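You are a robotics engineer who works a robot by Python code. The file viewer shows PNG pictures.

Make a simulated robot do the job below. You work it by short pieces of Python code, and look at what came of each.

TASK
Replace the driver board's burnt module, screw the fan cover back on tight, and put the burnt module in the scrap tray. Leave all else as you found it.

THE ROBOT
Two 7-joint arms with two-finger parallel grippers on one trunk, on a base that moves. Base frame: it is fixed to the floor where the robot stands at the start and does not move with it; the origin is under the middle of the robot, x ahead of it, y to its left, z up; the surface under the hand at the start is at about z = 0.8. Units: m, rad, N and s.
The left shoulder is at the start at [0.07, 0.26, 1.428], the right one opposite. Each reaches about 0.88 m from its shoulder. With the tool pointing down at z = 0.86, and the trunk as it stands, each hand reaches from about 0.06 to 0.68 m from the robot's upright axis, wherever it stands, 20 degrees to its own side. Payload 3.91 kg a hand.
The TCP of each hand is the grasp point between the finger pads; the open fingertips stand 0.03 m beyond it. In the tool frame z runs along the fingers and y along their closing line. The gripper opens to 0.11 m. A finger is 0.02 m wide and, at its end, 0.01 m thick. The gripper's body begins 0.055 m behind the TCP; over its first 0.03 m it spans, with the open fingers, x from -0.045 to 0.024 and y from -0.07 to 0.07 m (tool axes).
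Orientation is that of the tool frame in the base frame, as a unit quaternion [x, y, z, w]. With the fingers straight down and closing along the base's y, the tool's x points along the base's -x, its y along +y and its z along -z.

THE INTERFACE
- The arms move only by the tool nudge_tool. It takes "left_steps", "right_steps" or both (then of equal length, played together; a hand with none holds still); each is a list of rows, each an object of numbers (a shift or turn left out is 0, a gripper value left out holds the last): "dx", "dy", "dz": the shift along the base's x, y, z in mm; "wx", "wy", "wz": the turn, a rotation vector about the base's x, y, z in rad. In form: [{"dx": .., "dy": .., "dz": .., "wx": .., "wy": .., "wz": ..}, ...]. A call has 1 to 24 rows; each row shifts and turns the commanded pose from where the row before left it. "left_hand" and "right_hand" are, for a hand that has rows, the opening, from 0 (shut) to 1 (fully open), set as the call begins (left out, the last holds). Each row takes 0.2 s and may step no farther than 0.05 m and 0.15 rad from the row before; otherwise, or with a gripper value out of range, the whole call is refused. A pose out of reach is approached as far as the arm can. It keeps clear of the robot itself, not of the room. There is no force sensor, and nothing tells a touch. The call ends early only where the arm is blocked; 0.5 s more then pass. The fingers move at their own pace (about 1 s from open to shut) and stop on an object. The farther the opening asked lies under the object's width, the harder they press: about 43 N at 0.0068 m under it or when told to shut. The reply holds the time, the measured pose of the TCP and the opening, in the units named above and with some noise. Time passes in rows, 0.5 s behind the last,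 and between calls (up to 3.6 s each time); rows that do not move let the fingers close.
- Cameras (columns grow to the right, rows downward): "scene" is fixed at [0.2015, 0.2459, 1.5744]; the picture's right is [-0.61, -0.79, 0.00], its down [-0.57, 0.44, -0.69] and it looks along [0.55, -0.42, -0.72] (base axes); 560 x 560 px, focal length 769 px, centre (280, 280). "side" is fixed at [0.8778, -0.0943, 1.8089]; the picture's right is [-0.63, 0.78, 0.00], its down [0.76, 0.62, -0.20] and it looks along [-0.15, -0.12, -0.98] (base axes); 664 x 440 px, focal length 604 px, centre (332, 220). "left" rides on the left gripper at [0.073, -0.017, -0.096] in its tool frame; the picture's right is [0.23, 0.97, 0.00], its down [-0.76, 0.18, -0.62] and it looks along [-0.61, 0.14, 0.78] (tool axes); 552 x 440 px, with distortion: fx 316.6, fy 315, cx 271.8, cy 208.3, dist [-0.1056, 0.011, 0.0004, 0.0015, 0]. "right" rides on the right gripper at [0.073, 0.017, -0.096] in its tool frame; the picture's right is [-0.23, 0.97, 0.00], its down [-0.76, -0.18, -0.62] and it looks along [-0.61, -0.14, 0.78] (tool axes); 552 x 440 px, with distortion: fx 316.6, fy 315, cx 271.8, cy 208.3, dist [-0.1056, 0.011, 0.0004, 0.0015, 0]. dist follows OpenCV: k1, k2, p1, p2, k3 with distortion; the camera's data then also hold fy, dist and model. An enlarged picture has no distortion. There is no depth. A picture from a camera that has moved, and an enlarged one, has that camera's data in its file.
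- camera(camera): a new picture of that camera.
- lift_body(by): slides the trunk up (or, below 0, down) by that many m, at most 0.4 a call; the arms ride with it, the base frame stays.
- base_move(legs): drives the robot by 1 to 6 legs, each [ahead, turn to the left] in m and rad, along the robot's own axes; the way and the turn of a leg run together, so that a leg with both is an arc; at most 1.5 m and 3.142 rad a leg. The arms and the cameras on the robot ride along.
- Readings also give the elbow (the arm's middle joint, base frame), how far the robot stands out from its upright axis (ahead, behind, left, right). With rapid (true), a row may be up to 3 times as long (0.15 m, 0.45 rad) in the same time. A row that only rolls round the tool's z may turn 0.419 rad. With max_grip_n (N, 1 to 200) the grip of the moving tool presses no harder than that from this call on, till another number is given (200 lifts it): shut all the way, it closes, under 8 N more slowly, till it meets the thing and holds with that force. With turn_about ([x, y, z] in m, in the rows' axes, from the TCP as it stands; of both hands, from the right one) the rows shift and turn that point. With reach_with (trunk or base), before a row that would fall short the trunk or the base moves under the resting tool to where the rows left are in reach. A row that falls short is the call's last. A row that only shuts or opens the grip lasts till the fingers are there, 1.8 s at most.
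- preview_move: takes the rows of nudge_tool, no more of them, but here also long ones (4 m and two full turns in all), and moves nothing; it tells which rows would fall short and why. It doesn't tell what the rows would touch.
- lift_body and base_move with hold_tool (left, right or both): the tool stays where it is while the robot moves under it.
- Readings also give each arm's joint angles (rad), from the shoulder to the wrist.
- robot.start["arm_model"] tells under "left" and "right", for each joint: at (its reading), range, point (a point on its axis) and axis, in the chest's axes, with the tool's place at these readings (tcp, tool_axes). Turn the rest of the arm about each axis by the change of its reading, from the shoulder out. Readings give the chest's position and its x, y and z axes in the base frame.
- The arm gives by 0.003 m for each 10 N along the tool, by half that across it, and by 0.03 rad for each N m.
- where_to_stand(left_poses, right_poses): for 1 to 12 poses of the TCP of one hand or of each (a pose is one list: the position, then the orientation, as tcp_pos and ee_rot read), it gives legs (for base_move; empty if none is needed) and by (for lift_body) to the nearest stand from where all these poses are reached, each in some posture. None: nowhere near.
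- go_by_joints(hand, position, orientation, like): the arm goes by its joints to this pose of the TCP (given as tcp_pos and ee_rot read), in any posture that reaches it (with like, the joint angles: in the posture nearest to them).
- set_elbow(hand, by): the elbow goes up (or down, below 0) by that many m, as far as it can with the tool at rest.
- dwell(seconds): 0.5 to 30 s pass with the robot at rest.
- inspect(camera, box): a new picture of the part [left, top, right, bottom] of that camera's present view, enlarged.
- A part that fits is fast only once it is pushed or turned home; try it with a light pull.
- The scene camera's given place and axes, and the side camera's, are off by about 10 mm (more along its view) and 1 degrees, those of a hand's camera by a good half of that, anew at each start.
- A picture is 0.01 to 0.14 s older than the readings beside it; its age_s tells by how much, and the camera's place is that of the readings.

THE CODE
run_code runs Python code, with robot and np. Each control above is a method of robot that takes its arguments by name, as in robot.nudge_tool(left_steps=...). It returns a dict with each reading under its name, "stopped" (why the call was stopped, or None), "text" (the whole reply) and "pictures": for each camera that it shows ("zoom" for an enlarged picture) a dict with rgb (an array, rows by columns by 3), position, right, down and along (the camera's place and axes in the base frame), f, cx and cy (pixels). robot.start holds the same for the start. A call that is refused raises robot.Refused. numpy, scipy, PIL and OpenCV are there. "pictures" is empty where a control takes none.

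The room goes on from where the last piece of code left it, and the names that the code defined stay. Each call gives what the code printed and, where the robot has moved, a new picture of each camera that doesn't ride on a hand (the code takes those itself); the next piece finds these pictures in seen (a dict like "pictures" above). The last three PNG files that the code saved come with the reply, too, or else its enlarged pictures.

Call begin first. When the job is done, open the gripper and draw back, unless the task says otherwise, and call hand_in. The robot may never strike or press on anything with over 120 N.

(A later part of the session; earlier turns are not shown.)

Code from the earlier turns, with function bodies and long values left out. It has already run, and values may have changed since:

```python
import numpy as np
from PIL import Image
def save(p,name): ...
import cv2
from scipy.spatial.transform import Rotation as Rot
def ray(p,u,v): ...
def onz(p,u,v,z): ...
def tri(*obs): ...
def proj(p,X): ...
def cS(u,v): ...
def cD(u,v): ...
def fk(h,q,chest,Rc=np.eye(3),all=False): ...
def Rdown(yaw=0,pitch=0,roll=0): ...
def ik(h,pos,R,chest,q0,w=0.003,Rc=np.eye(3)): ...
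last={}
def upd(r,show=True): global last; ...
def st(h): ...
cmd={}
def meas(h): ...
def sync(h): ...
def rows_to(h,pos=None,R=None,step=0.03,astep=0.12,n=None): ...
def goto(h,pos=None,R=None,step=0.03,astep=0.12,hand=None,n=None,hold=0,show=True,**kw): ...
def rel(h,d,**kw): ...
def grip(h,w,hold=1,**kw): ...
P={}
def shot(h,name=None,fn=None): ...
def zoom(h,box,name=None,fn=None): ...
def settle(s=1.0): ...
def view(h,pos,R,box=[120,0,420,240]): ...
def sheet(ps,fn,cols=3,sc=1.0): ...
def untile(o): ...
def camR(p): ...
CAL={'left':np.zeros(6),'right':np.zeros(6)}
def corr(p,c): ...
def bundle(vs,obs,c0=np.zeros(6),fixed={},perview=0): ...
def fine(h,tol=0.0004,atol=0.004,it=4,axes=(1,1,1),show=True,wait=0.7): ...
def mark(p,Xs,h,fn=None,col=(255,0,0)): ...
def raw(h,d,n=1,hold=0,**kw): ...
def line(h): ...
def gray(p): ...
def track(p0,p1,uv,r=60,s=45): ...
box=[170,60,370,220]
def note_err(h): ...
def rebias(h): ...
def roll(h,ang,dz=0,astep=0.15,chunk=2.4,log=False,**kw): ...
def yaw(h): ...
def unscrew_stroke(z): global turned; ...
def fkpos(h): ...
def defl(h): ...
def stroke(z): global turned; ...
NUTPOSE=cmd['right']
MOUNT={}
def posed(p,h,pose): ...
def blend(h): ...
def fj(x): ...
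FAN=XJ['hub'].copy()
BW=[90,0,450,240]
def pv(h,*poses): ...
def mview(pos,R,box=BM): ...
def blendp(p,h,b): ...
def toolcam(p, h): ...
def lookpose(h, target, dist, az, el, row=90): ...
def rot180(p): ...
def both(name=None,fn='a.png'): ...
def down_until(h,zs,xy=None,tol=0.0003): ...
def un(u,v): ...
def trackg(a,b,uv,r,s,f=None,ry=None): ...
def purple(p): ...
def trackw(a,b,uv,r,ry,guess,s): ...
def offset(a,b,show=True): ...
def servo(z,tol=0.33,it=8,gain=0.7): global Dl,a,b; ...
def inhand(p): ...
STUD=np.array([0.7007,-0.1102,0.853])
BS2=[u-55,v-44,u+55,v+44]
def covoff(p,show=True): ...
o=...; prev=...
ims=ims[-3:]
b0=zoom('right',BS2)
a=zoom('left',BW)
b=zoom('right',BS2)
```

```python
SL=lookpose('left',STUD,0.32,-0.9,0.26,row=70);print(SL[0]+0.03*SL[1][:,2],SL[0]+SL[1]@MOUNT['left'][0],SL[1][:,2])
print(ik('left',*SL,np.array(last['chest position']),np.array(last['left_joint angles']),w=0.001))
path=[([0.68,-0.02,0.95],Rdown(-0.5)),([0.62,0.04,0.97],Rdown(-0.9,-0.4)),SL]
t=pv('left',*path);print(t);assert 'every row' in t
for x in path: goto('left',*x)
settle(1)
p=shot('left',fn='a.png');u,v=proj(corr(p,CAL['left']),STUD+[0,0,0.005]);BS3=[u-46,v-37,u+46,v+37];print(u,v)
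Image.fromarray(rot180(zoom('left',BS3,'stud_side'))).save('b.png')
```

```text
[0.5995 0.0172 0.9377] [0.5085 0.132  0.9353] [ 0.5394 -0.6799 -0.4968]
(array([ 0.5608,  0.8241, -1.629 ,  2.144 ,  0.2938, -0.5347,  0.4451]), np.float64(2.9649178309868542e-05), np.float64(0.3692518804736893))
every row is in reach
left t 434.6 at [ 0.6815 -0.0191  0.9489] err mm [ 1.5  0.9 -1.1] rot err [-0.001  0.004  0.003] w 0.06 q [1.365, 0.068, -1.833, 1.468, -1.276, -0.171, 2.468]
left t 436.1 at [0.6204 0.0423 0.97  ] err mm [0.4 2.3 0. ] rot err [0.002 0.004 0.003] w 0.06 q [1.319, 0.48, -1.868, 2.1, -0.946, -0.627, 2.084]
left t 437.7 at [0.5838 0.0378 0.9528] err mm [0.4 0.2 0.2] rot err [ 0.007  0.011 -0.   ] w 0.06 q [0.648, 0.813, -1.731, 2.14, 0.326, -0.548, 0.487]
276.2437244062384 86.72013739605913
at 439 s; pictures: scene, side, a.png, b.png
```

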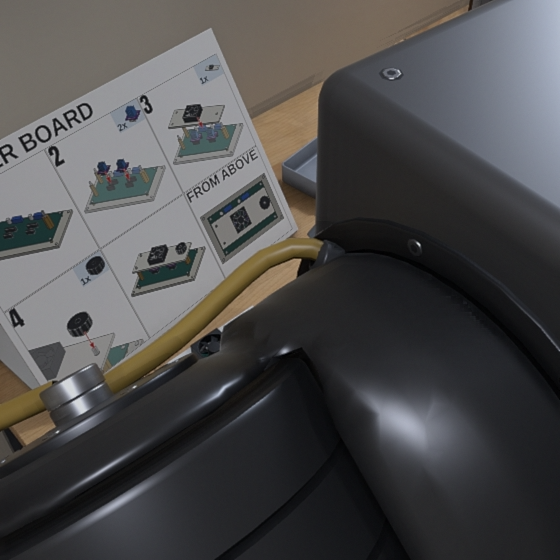

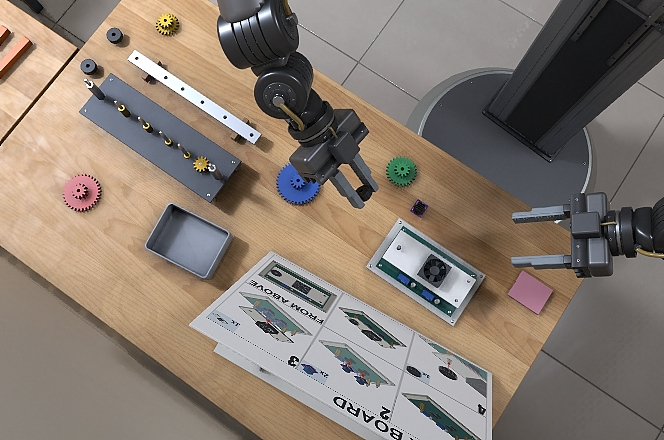

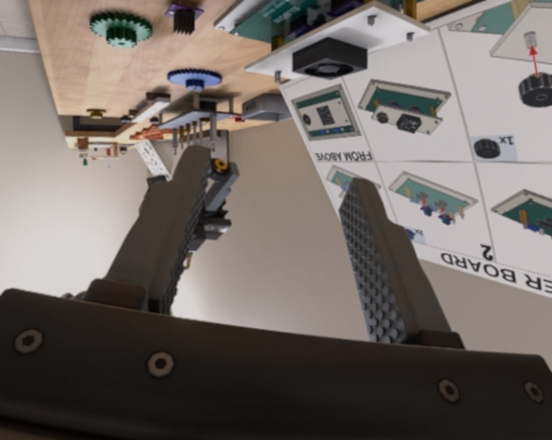

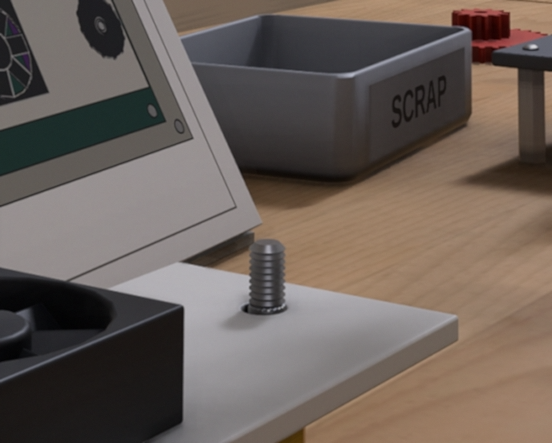

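```python
goto('right',[0.70,-0.16,0.96],Rdown(1.3),show=False)
goto('right',NUTPOSE[0]+[0,0,0.052],Rdown(1.3))
roll('right',4.2,astep=0.25)
goto('right',NUTPOSE[0]+[0,0,0.052],NUTPOSE[1],hold=1);a0=zoom('right',box)
goto('right',NUTPOSE[0]+[0,0,0.012],step=0.01,hold=2)
a=zoom('right',box);b=zoom('left',BS3)
for uv in[(132,98),(80,120),(300,300)]: print(uv,trackg(P['nutup'],a,uv,20,25))
sheet([P['nutup']['rgb'],a['rgb'],rot180(b)],'a.png')
```

```text
right t 441.7 at [ 0.6986 -0.112   0.9377] err mm [-2.1 -1.8 -0.7] rot err [ 0.001 -0.004 -0.003] w 0.0252 q [1.396, 0.084, -1.916, 1.431, -1.19, -0.127, 1.635]
right t 444.1 at [ 0.6986 -0.1111  0.9385] err mm [-2.1 -0.9  0.1] rot err [ 0.002  0.    -0.002] w 0.0252 q [1.557, -0.002, -2.231, 1.487, -0.909, 0.037, -0.314]
right t 446.3 at [ 0.6971 -0.1096  0.9379] err mm [-3.6  0.6 -0.5] rot err [-0.001 -0.002 -0.007] w 0.0252 q [1.573, -0.023, -2.281, 1.492, -0.862, 0.051, -2.381]
right t 446.9 at [ 0.6976 -0.1096  0.9375] err mm [-3.1  0.6 -0.9] rot err [-0.001  0.003 -0.004] w 0.0252 q [1.573, -0.024, -2.285, 1.489, -0.86, 0.052, -2.393]
right t 448.2 at [ 0.6984 -0.1111  0.8972] err mm [-2.3 -0.9 -1.1] rot err [-0.001  0.003 -0.004] w 0.0252 q [1.468, -0.024, -2.264, 1.386, -0.876, 0.012, -2.471]
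(132, 98) (array([-0.7732,  1.1228]), 1.0)
(80, 120) (array([-0.9169,  1.1867]), 0.99)
(300, 300) (array([-0.0525, -0.2605]), 1.0)
at 448 s; pictures: scene, side, a.png
```

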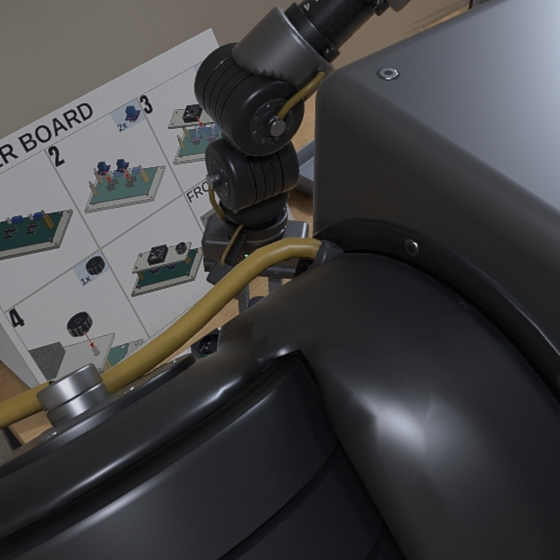

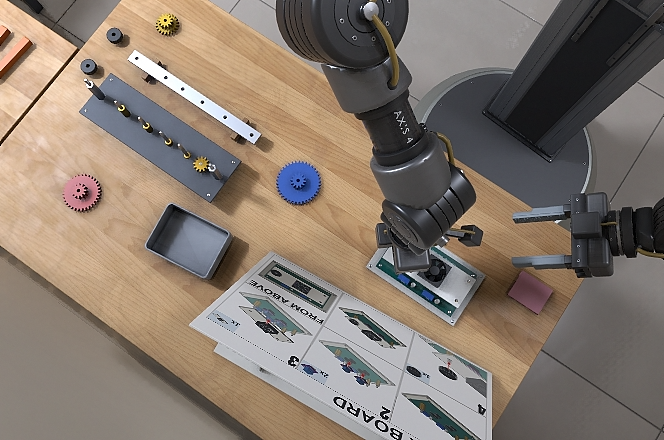

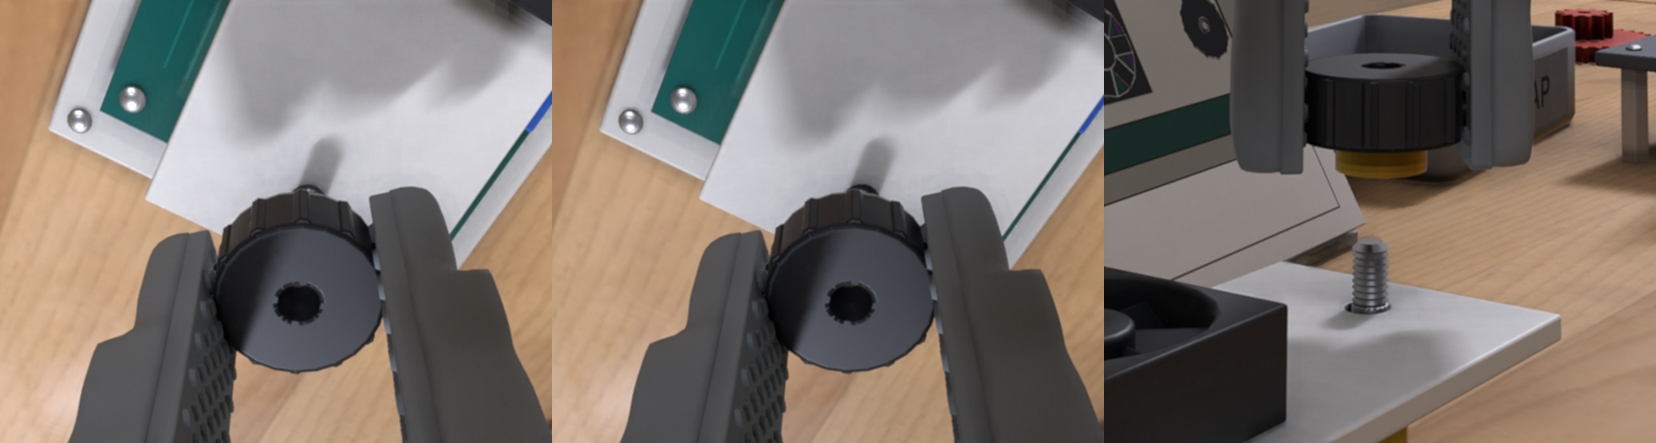

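```python
nr=P['nutfree0'];TN=toolcam(nr,'right');RN=NUTPOSE[1]
NF=[((112,122),0.8147),((56,144),0.8067)]
NX=[onz(TN,*uv,0.8815-z) for uv,z in NF]
def nutoff(a,h):
    # h: height in mm above the reference picture's pose
    out=[]
    for X_,(uv,z) in zip(NX,NF):
        t,m=trackg(nr,a,uv,18,40);out.append(RN@(X_-onz(TN,*(np.array(uv)+t),X_[2]+h/1000))*1000)
    return np.mean(out,0)
print(nutoff(P['nutfree'],3),nutoff(P['nutup'],15),nutoff(a,14.7))
rel('right',[0.0016,0.0009,-0.009],n=3,hold=2)
a=zoom('right',box);b=zoom('left',BS3);print(nutoff(a,5.7))
Image.fromarray(rot180(b)[120:360,130:430]).resize((1200,960),Image.BICUBIC).save('a.png')
```

```text
[-0.0353 -0.1659  2.9999] [-1.8362 -0.6597 14.9906] [-1.8069 -0.4498 14.6907]
right t 449.3 at [ 0.7011 -0.1103  0.8886] err mm [-1.2 -1.  -0.8] rot err [-0.001  0.003 -0.004] w 0.0252 q [1.447, -0.033, -2.272, 1.353, -0.866, 0.016, -2.487]
[-0.0446  0.1492  5.6998]
at 449 s; pictures: scene, side, a.png
```

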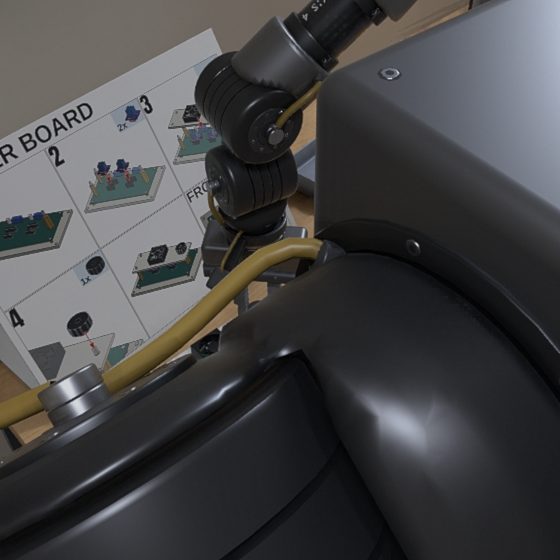

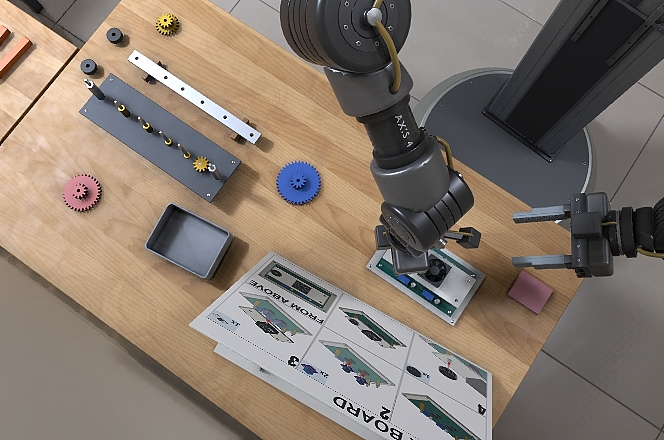

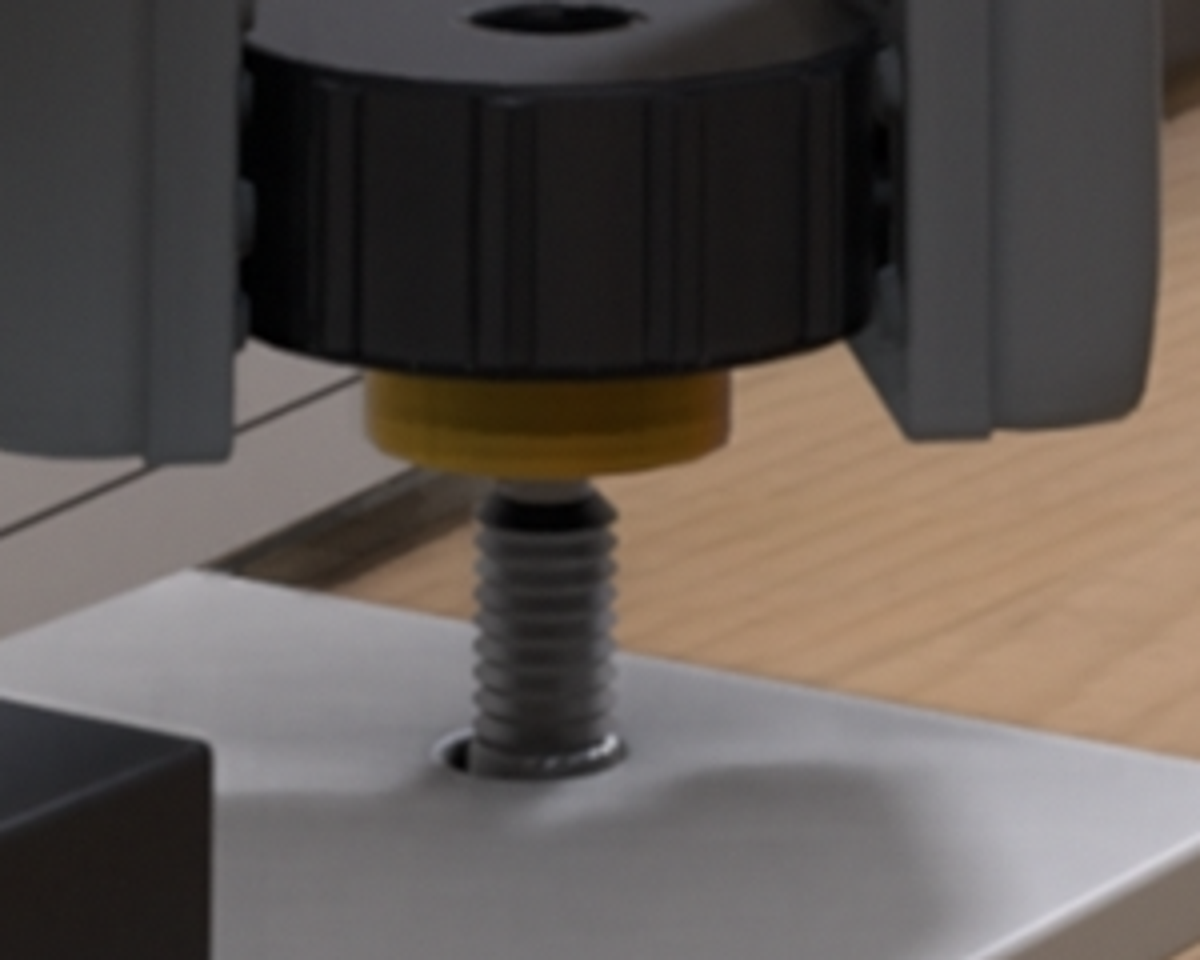

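```python
def brass(p):
    # lowest edge of the nut's brass collar and the stud-side reference, in the upright side picture
    im=rot180(p).astype(int);m=(im[...,0]>1.15*im[...,1]*0.9)&(im[...,2]<0.35*im[...,0])&(im[...,0]>45);m[:, :215]=0;m[:,320:]=0;m[360:]=0
    ys,xs=np.nonzero(m)
    if len(ys)<30: return None
    t,_=trackg(P['stud_side'],p,un(445,325),20,15)
    return round(float(np.percentile(ys,99)+t[1]),1),round(float((xs.min()+xs.max())/2+t[0]),1)
ims=[];prev=None
for k in range(7):
    rel('right',[0,0,-0.002 if k<4 else -0.0015],hold=1);b=zoom('left',BS3);ims.append(rot180(b));print(brass(b))
    if prev is not None and abs(meas('right')[0][2]-prev)<0.0003: print('stopped');break
    prev=meas('right')[0][2]
sheet(ims[-6:],'a.png')
```

```text
right t 449.8 at [ 0.7021 -0.111   0.8872] err mm [-0.2 -1.7 -0.1] rot err [-0.001  0.003 -0.004] w 0.0252 q [1.443, -0.035, -2.274, 1.346, -0.862, 0.016, -2.491]
(248.7, 268.9)
right t 450.5 at [ 0.7019 -0.1102  0.8838] err mm [-0.4 -0.9 -1.5] rot err [-0.001  0.003 -0.004] w 0.0252 q [1.438, -0.037, -2.278, 1.339, -0.86, 0.016, -2.492]
(269.8, 268.7)
right t 451.0 at [ 0.7007 -0.1095  0.882 ] err mm [-1.6 -0.2 -1.3] rot err [-0.003  0.002 -0.004] w 0.0252 q [1.435, -0.04, -2.279, 1.335, -0.86, 0.014, -2.492]
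(271.6, 267.8)
right t 451.5 at [ 0.702  -0.1113  0.88  ] err mm [-0.3 -2.  -1.3] rot err [-0.003  0.002 -0.006] w 0.0252 q [1.429, -0.042, -2.281, 1.328, -0.859, 0.014, -2.496]
(287.9, 268.1)
right t 452.0 at [ 0.7019 -0.1113  0.88  ] err mm [-0.4 -2.   0.1] rot err [-0.003  0.002 -0.006] w 0.0252 q [1.429, -0.04, -2.281, 1.328, -0.857, 0.012, -2.496]
(295.6, 267.7)
stopped
at 452 s; pictures: scene, side, a.png
```

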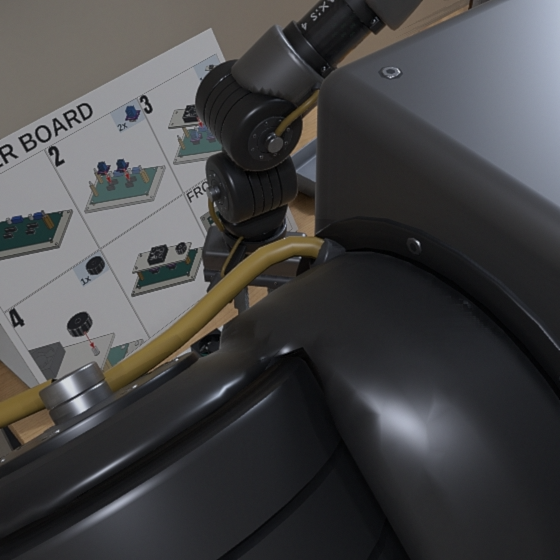

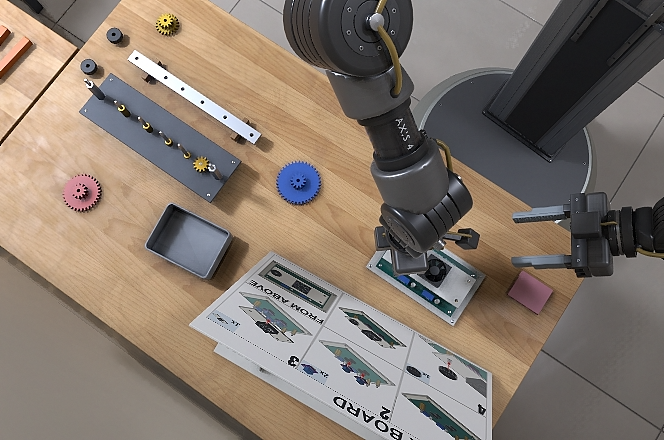

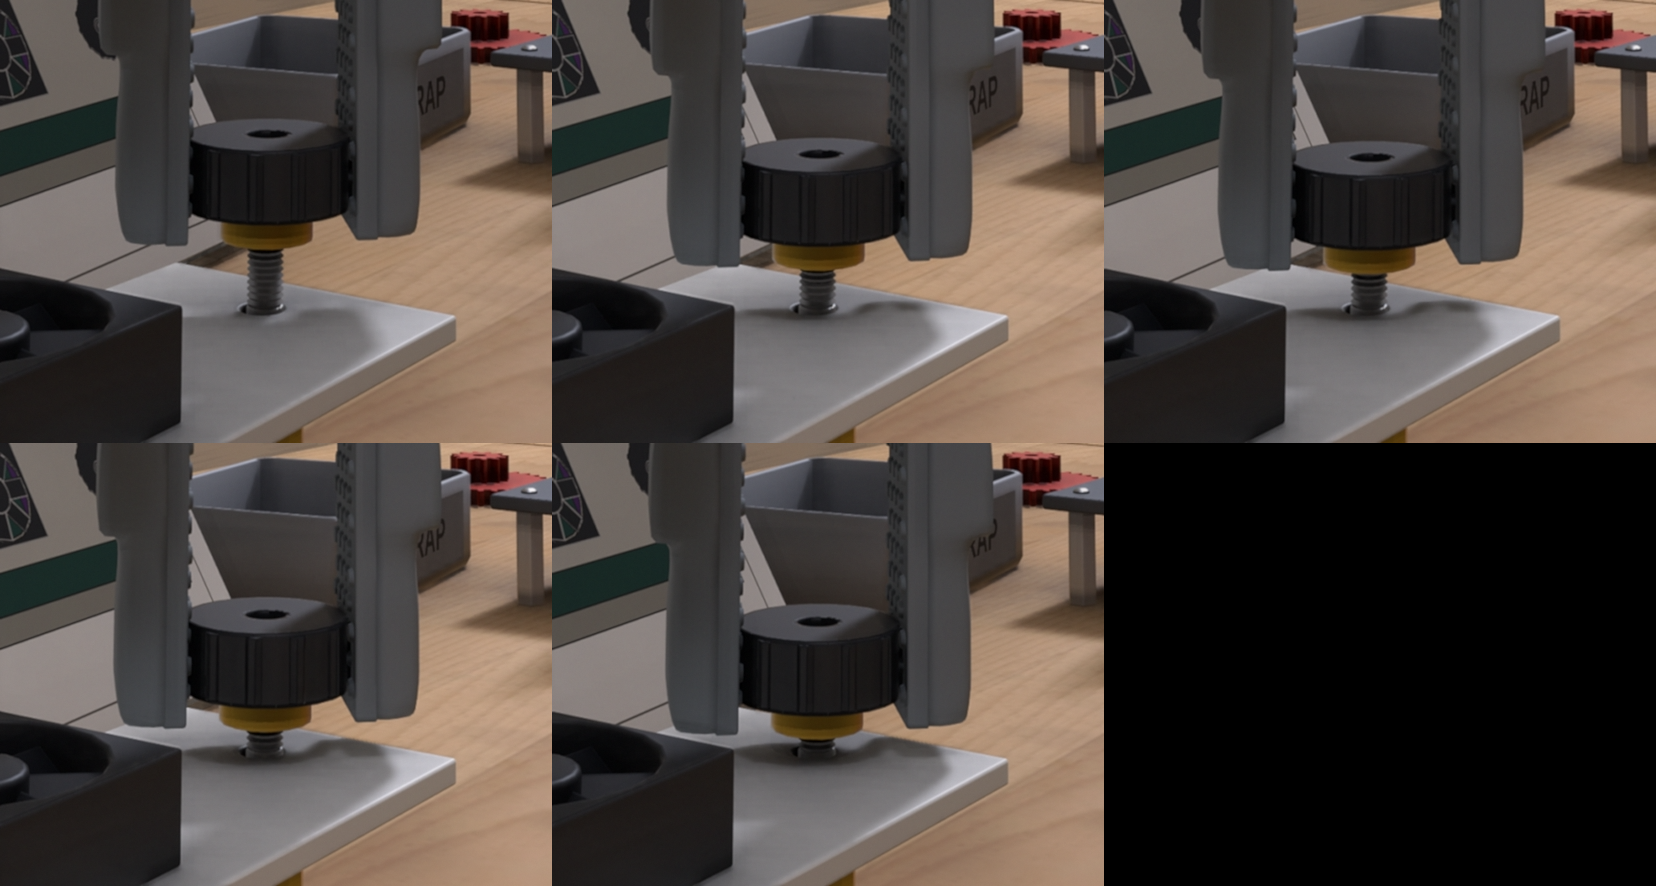

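```python
for k in range(2):
    rel('right',[0,0,-0.0013],hold=1);print(brass(zoom('left',BS3)))
ims=[];ims2=[];tight=0
for k in range(5):
    roll('right',-1.06,dz=-0.00017);tight+=1.06;b=zoom('left',BS3);ims.append(rot180(b));print(round(tight,2),brass(b))
ims.append(zoom('right',box)['rgb'])
sheet(ims,'a.png')
```

```text
right t 452.5 at [ 0.7019 -0.1113  0.88  ] err mm [-0.4 -2.   1.4] rot err [-0.003  0.002 -0.006] w 0.0252 q [1.429, -0.042, -2.281, 1.325, -0.859, 0.014, -2.498]
(295.0, 268.4)
right t 453.0 at [ 0.7019 -0.1113  0.88  ] err mm [-0.4 -2.   2.7] rot err [-0.003  0.002 -0.006] w 0.0252 q [1.428, -0.042, -2.283, 1.323, -0.857, 0.016, -2.499]
(295.4, 268.1)
right t 455.0 at [ 0.7005 -0.1112  0.8789] err mm [-1.8 -1.9  1.8] rot err [-0.001  0.    -0.003] w 0.0252 q [1.292, 0.038, -1.979, 1.262, -1.098, -0.145, -1.618]
1.06 (296.2, 249.3)
right t 457.0 at [ 0.6994 -0.1099  0.879 ] err mm [-2.9 -0.6  2.1] rot err [0.002 0.003 0.003] w 0.0252 q [1.182, 0.072, -1.744, 1.21, -1.25, -0.286, -0.686]
2.12 (290.2, 305.1)
right t 459.0 at [ 0.6994 -0.1085  0.8789] err mm [-2.9  0.8  2.2] rot err [0.005 0.001 0.002] w 0.0252 q [1.155, 0.08, -1.684, 1.208, -1.278, -0.326, 0.349]
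3.18 (297.0, 268.4)
right t 461.0 at [ 0.7008 -0.1093  0.8788] err mm [-1.5  0.   2.2] rot err [-0.001 -0.004  0.002] w 0.0252 q [1.143, 0.082, -1.663, 1.204, -1.285, -0.351, 1.4]
4.24 (296.9, 239.6)
right t 463.0 at [ 0.7014 -0.1104  0.879 ] err mm [-0.9 -1.1  2.6] rot err [-0.004 -0.005 -0.001] w 0.0252 q [1.138, 0.086, -1.649, 1.208, -1.295, -0.367, 2.459]
5.3 (299.0, 295.4)
at 463 s; pictures: scene, side, a.png
```

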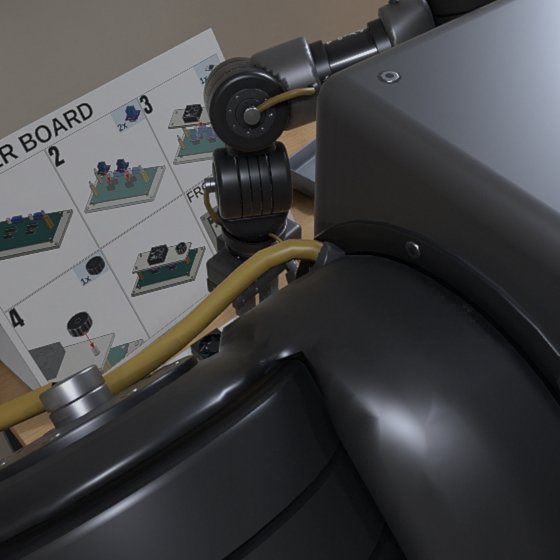

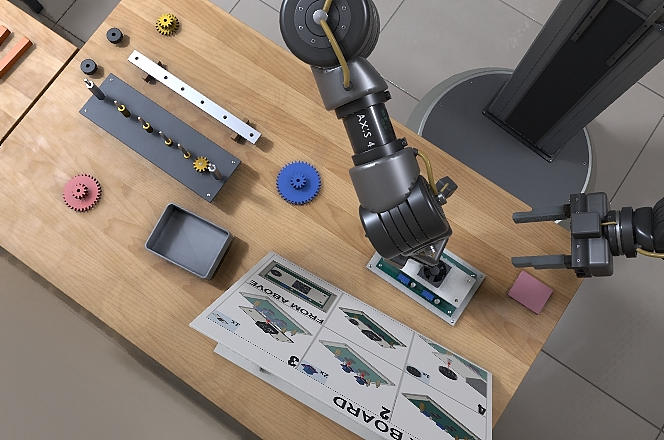

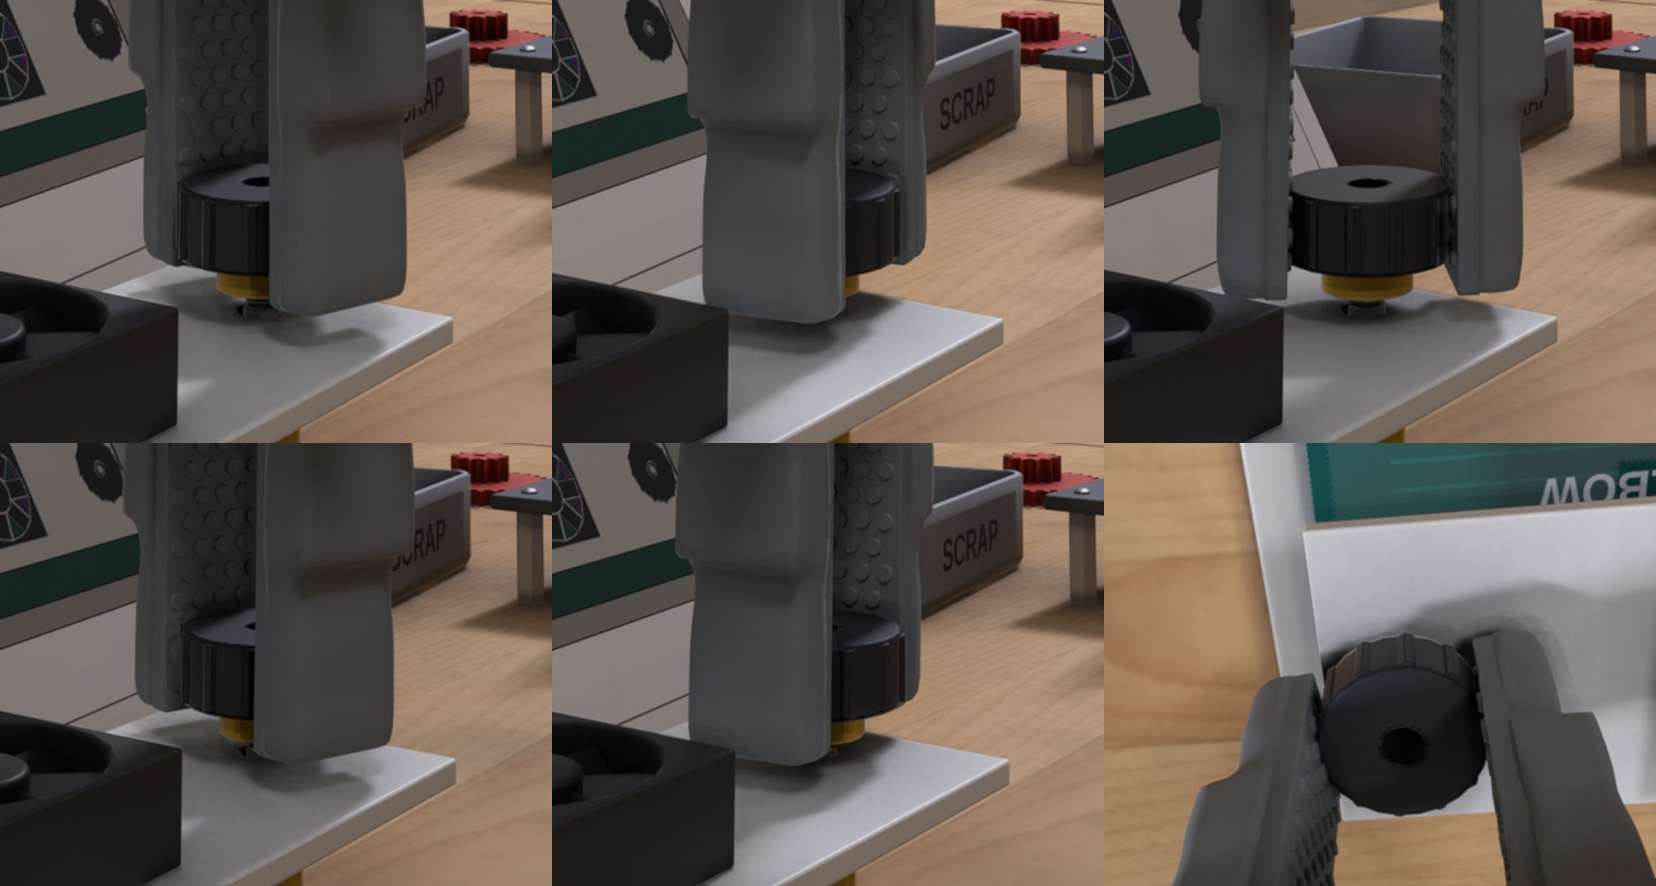

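```python
print(brass(zoom('left',BS3)))
for k in range(3):
    rel('right',[0,0,0.002],hold=1);print(brass(zoom('left',BS3)),last['chest position'])
```

```text
(299.0, 294.9)
right t 463.4 at [ 0.7014 -0.1104  0.879 ] err mm [-0.9 -1.1  0.6] rot err [-0.002 -0.005 -0.001] w 0.0252 q [1.138, 0.087, -1.648, 1.213, -1.299, -0.368, 2.464]
(298.9, 293.8) [0.2009, -0.0593, 1.3704]
right t 463.9 at [ 0.7014 -0.1104  0.879 ] err mm [-0.9 -1.1 -1.4] rot err [-0.002 -0.005 -0.001] w 0.0252 q [1.138, 0.087, -1.648, 1.215, -1.299, -0.37, 2.466]
(298.1, 293.6) [0.2015, -0.0611, 1.3703]
right t 464.4 at [ 0.7014 -0.1105  0.879 ] err mm [-0.9 -1.2 -3.4] rot err [-0.002 -0.005 -0.001] w 0.0252 q [1.138, 0.089, -1.646, 1.22, -1.3, -0.372, 2.47]
(298.9, 293.7) [0.202, -0.0592, 1.3709]
at 464 s; pictures: scene, side, 775_zoom.png, 777_zoom.png, 779_zoom.png
```

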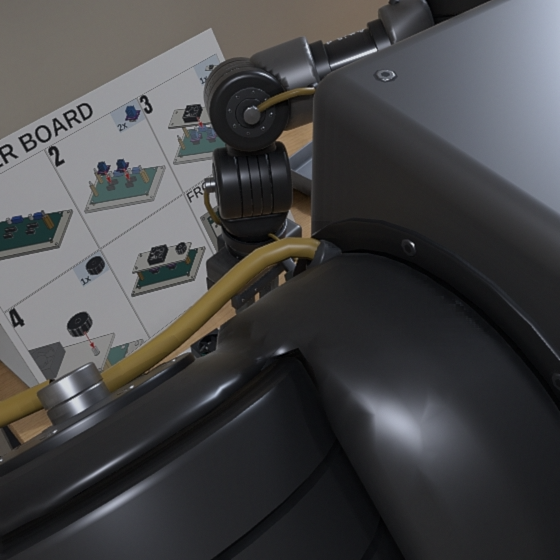

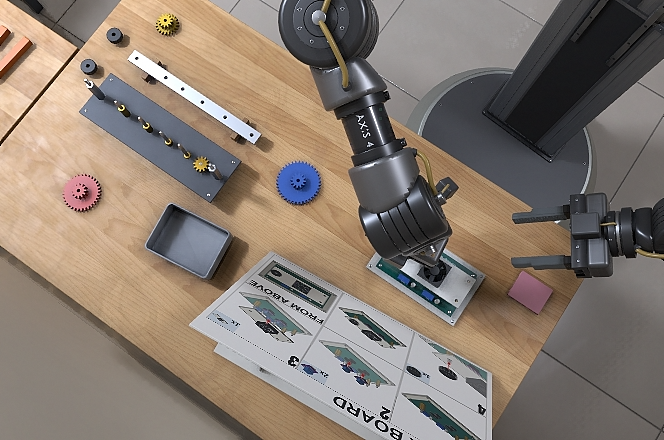

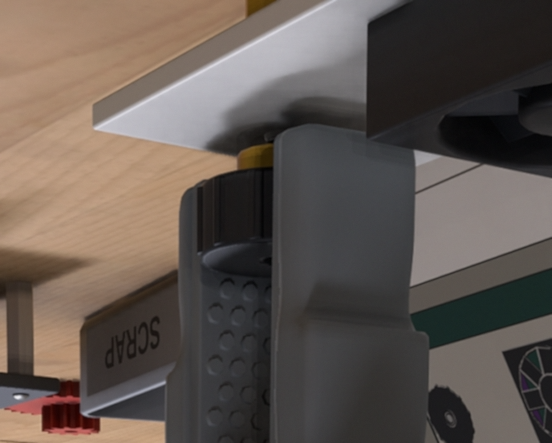

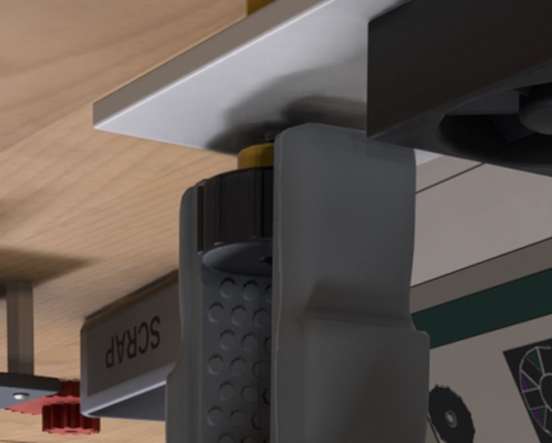

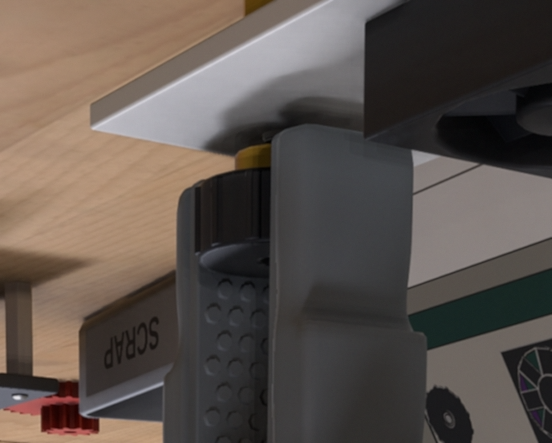

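```python
NXY=[0.7020,-0.1093]
def rewind(z):
    grip('right',0.045,show=False)
    goto('right',NXY+[z],hold=1,show=False)
    roll('right',5.5-(yaw('right')%(2*np.pi)),astep=0.25,show=False)
    rel('right',[0,0,0],hold=1)
    b=zoom('left',BS3);print('collar',brass(b));return rot180(b)
def tighten(n=5,da=1.06):
    global tight
    grip('right',0.0,hold=2,show=False);r0=zoom('right',box)
    rel('right',[0,0,-0.0007],show=False)
    for k in range(n):
        roll('right',-da,dz=-0.00016*da,show=False);tight+=da;r1=zoom('right',box)
        e=Rot.from_matrix(meas('right')[1]@cmd['right'][1].T).as_rotvec()
        print('turned',round(tight,2),'lag',round(e[2],3),'z err',round((meas('right')[0]-cmd['right'][0])[2]*1000,1),'ribs',trackg(r0,r1,(300,212),45,14,ry=16),last['right_width'])
    return r0['rgb'],r1['rgb']
ims=[]
for z in(0.8815,0.8807):
    ims.append(rewind(z));ims+=tighten()
sheet(ims,'a.png')
```

```text
right t 472.8 at [ 0.7005 -0.1106  0.881 ] err mm [-1.5 -1.3 -0.5] rot err [-0.001  0.002 -0.005] w 0.0448 q [1.412, -0.024, -2.241, 1.323, -0.888, -0.009, -2.515]
collar (292.8, 279.0)
turned 6.36 lag -0.001 z err 1.3 ribs (array([-0.3584,  0.7818]), 0.7) 0.0251
turned 7.42 lag 0.0 z err 1.3 ribs (array([-0.2145,  0.9369]), 0.56) 0.025
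turned 8.48 lag -0.002 z err 0.7 ribs (array([-0.3524, -0.2797]), 0.61) 0.025
turned 9.54 lag -0.003 z err 0.7 ribs (array([-1.2855, -0.2193]), 0.55) 0.025
turned 10.6 lag 0.0 z err 0.4 ribs (array([-0.9633,  0.2169]), 0.65) 0.025
right t 492.5 at [ 0.6996 -0.1106  0.8811] err mm [-2.4 -1.3  0.4] rot err [-0.003 -0.002 -0.003] w 0.0452 q [1.426, -0.031, -2.257, 1.337, -0.88, -0.002, -2.498]
collar (297.6, 279.5)
turned 11.66 lag -0.004 z err 1.5 ribs (array([-0.8918,  0.6419]), 0.81) 0.0253
turned 12.72 lag -0.004 z err 0.7 ribs (array([-14., -14.]), 0.47) 0.0253
turned 13.78 lag 0.001 z err 2.1 ribs (array([-1.9197, -0.551 ]), 0.94) 0.0253
turned 14.84 lag 0.001 z err 1.5 ribs (array([-2.6689, -0.7556]), 0.95) 0.0253
turned 15.9 lag 0.002 z err 2.1 ribs (array([-1.3402, -0.3456]), 0.79) 0.0253
at 504 s; pictures: scene, side, a.png
```

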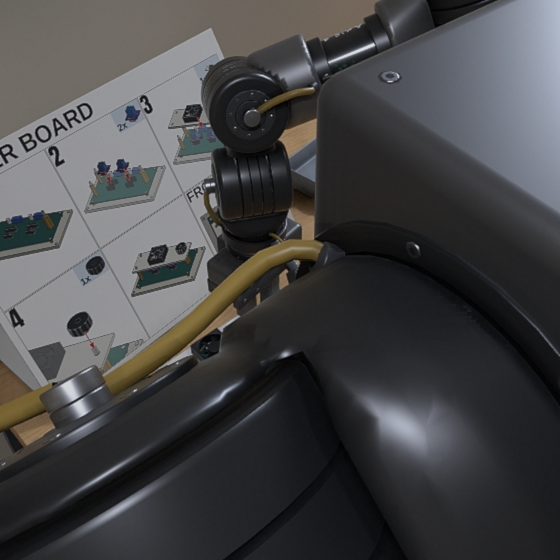

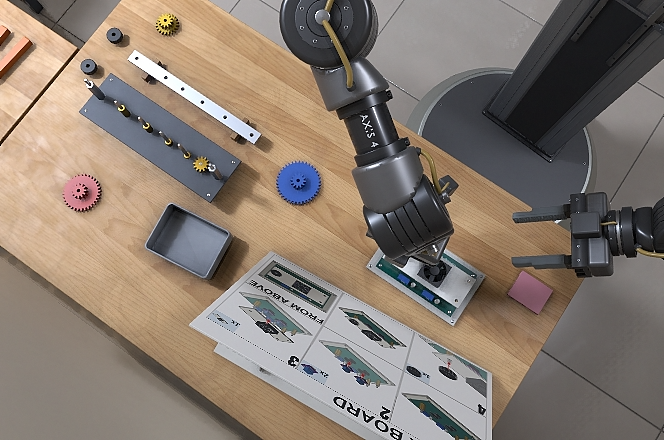

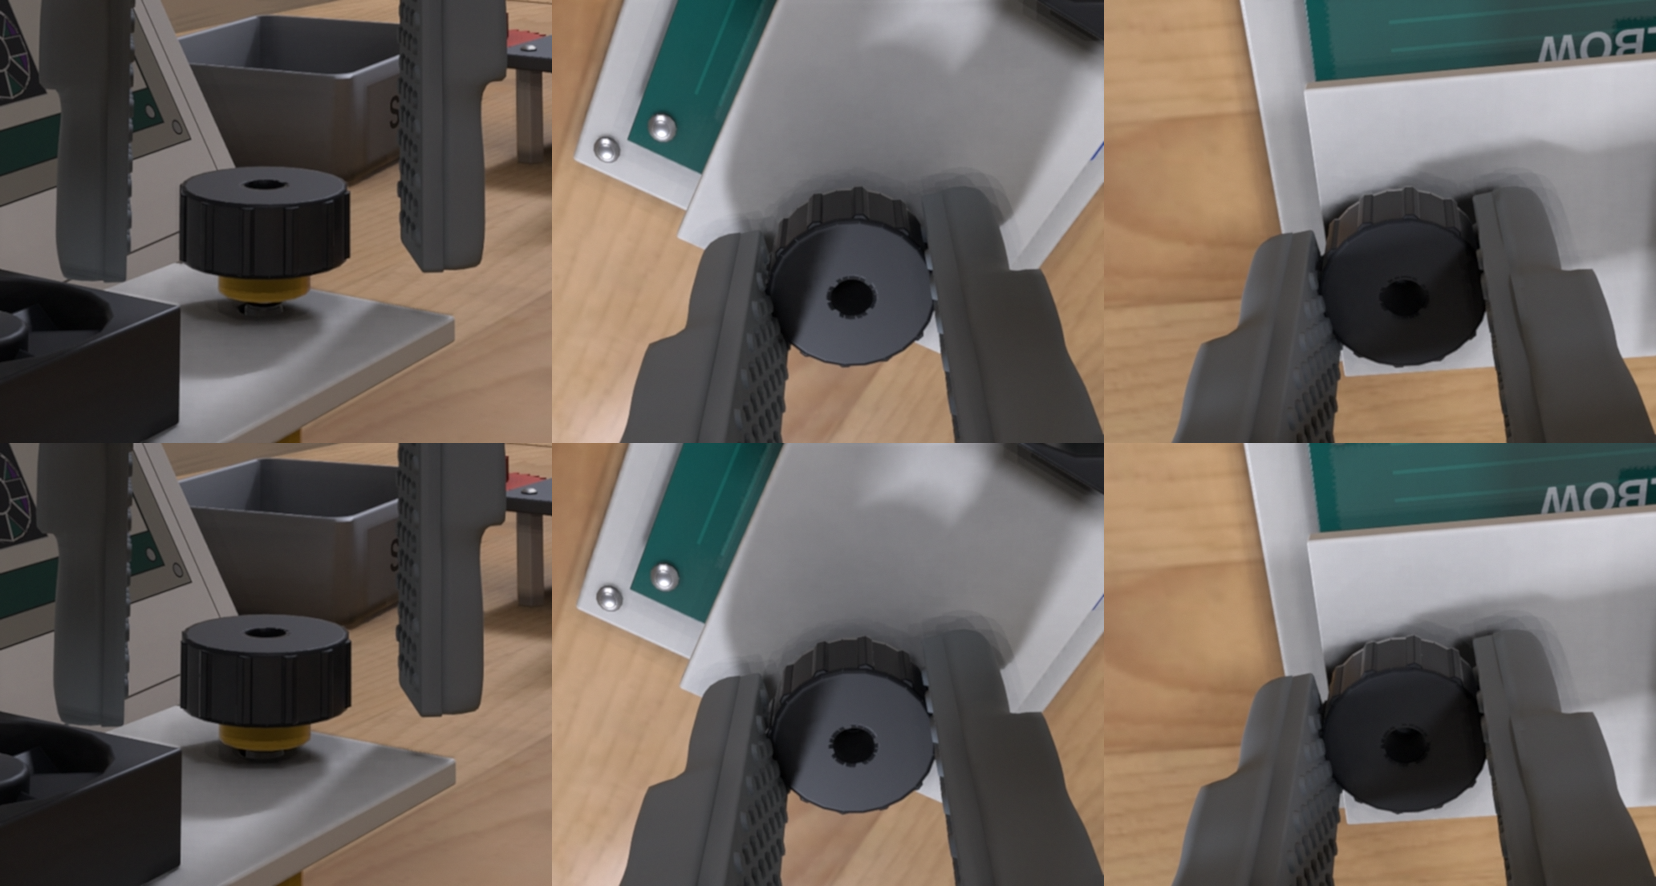

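```python
ims=[rewind(0.8798)];ims+=tighten()
ims.append(rewind(0.879))
sheet(ims,'a.png',cols=2)
```

```text
right t 512.5 at [ 0.7    -0.1098  0.8818] err mm [-2.  -0.5  2. ] rot err [-0.002 -0.    -0.003] w 0.0453 q [1.424, -0.037, -2.264, 1.333, -0.873, -0.002, -2.494]
collar (303.0, 279.0)
turned 16.96 lag 0.0 z err 2.3 ribs (array([-0.8443,  0.4733]), 0.84) 0.0253
turned 18.02 lag -0.004 z err 2.1 ribs (array([-11.1895,  14.    ]), 0.4) 0.0252
turned 19.08 lag -0.004 z err 2.9 ribs (array([-0.924, -0.522]), 0.89) 0.0252
turned 20.14 lag -0.003 z err 3.8 ribs (array([-2.0093, -0.6644]), 0.89) 0.0251
turned 21.2 lag -0.004 z err 2.5 ribs (array([ 0.8002, -0.2375]), 0.65) 0.0251
right t 532.3 at [ 0.6997 -0.1094  0.8802] err mm [-2.3 -0.1  1.2] rot err [-0.001 -0.003 -0.003] w 0.045 q [1.403, -0.021, -2.218, 1.323, -0.909, -0.024, -2.525]
collar (305.9, 278.0)
at 532 s; pictures: scene, side, a.png
```

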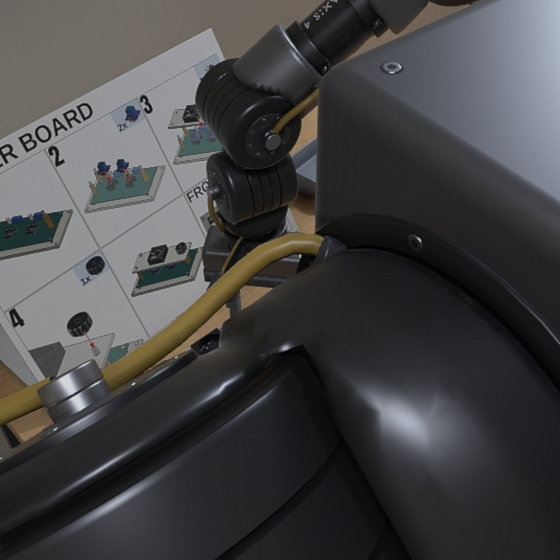

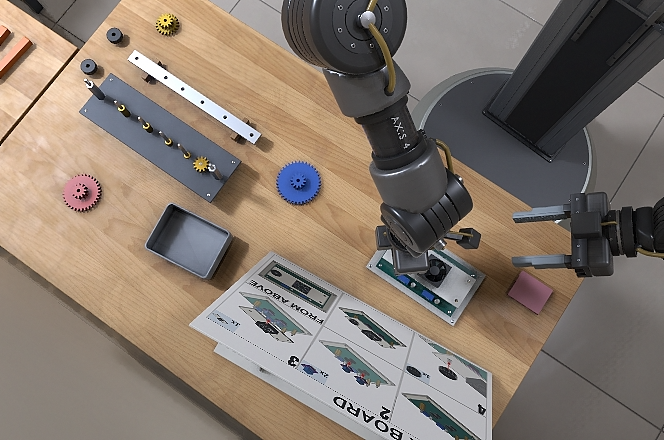

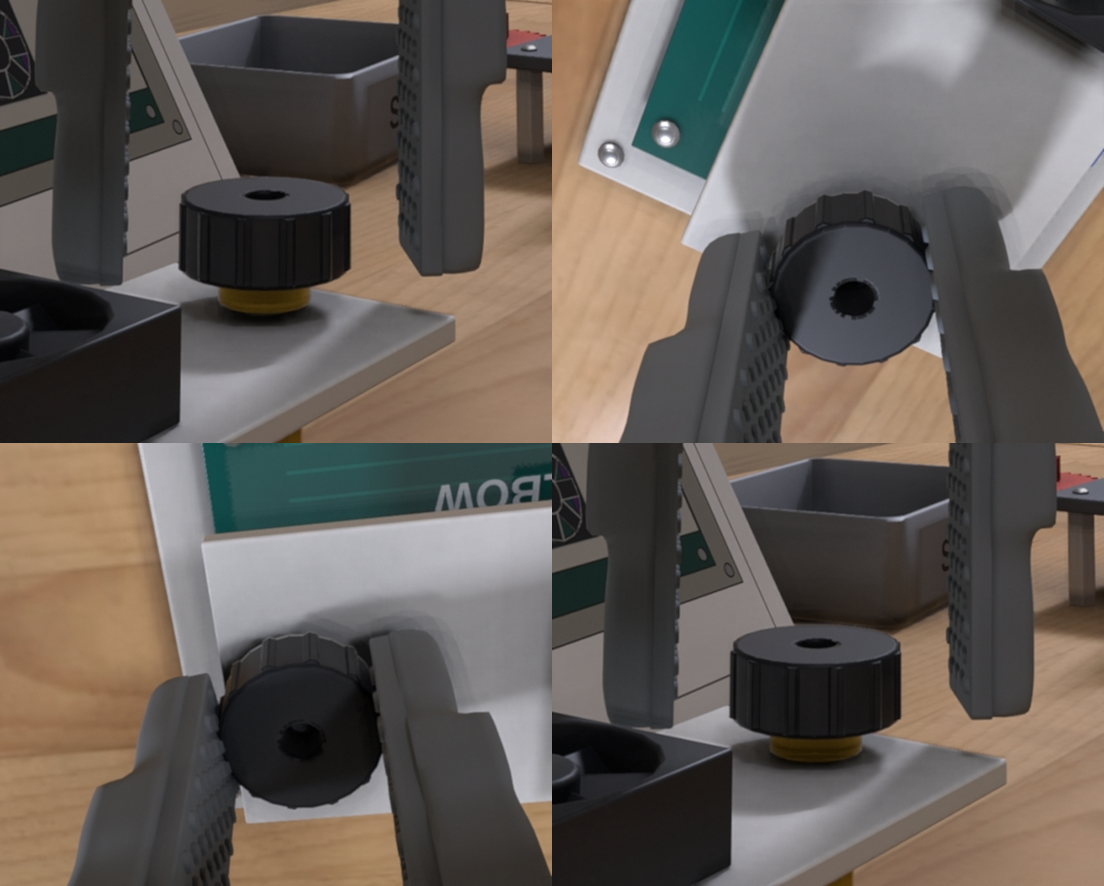

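```python
rel('right',[0.0005,0,-0.002],hold=1)
grip('right',0.0,hold=2,show=False);r0=zoom('right',box);rel('right',[0,0,-0.0005],show=False)
BN=[235,110,325,182]
seq=[zoom('right',BN)]
def ribshift(a,b):
    # sideways shift of the ribs on the nut's near flank, from the horizontal gradient profile
    def prof(p):
        g=gray(p)[105:150,170:380];g=cv2.GaussianBlur(g,(0,0),1.2);d=np.abs(np.diff(g.mean(0)));return d-d.mean()
    A,B=prof(a),prof(b);c=[np.dot(A[35:-35],B[35+s:len(B)-35+s]) for s in range(-34,35)];return int(np.argmax(c))-34
for k in range(15):
    roll('right',-0.35,dz=-0.00005,astep=0.09,show=False);tight+=0.35;seq.append(zoom('right',BN))
    e=Rot.from_matrix(meas('right')[1]@cmd['right'][1].T).as_rotvec()
    print('turned',round(tight,2),'lag',round(e[2],3),'z err',round((meas('right')[0]-cmd['right'][0])[2]*1000,1),'ribs',ribshift(seq[-2],seq[-1]),last['right_width'])
    if e[2]>0.012: break
sheet([seq[0]]+seq[-5:],'a.png')
```

```text
right t 532.8 at [ 0.7011 -0.1101  0.8784] err mm [-1.4 -0.8  1.4] rot err [-0.001 -0.003 -0.005] w 0.045 q [1.398, -0.023, -2.222, 1.314, -0.906, -0.023, -2.527]
turned 21.55 lag -0.003 z err 1.7 ribs 0 0.0259
turned 21.9 lag -0.001 z err 1.7 ribs 0 0.0259
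turned 22.25 lag -0.001 z err 1.7 ribs 0 0.0259
turned 22.6 lag -0.003 z err 1.7 ribs 0 0.0259
turned 22.95 lag -0.001 z err 1.7 ribs 0 0.0259
turned 23.3 lag -0.002 z err 1.7 ribs 0 0.0259
turned 23.65 lag 0.002 z err 2.3 ribs 0 0.0254
turned 24.0 lag 0.0 z err 2.4 ribs 0 0.0254
turned 24.35 lag 0.001 z err 2.3 ribs 0 0.0254
turned 24.7 lag 0.001 z err 2.4 ribs 0 0.0254
turned 25.05 lag 0.001 z err 2.4 ribs 0 0.0254
turned 25.4 lag 0.003 z err 2.4 ribs 0 0.0254
turned 25.75 lag 0.006 z err 2.4 ribs -1 0.0254
turned 26.1 lag 0.009 z err 2.6 ribs -11 0.0252
turned 26.45 lag 0.007 z err 2.7 ribs -5 0.0251
at 553 s; pictures: scene, side, a.png
```

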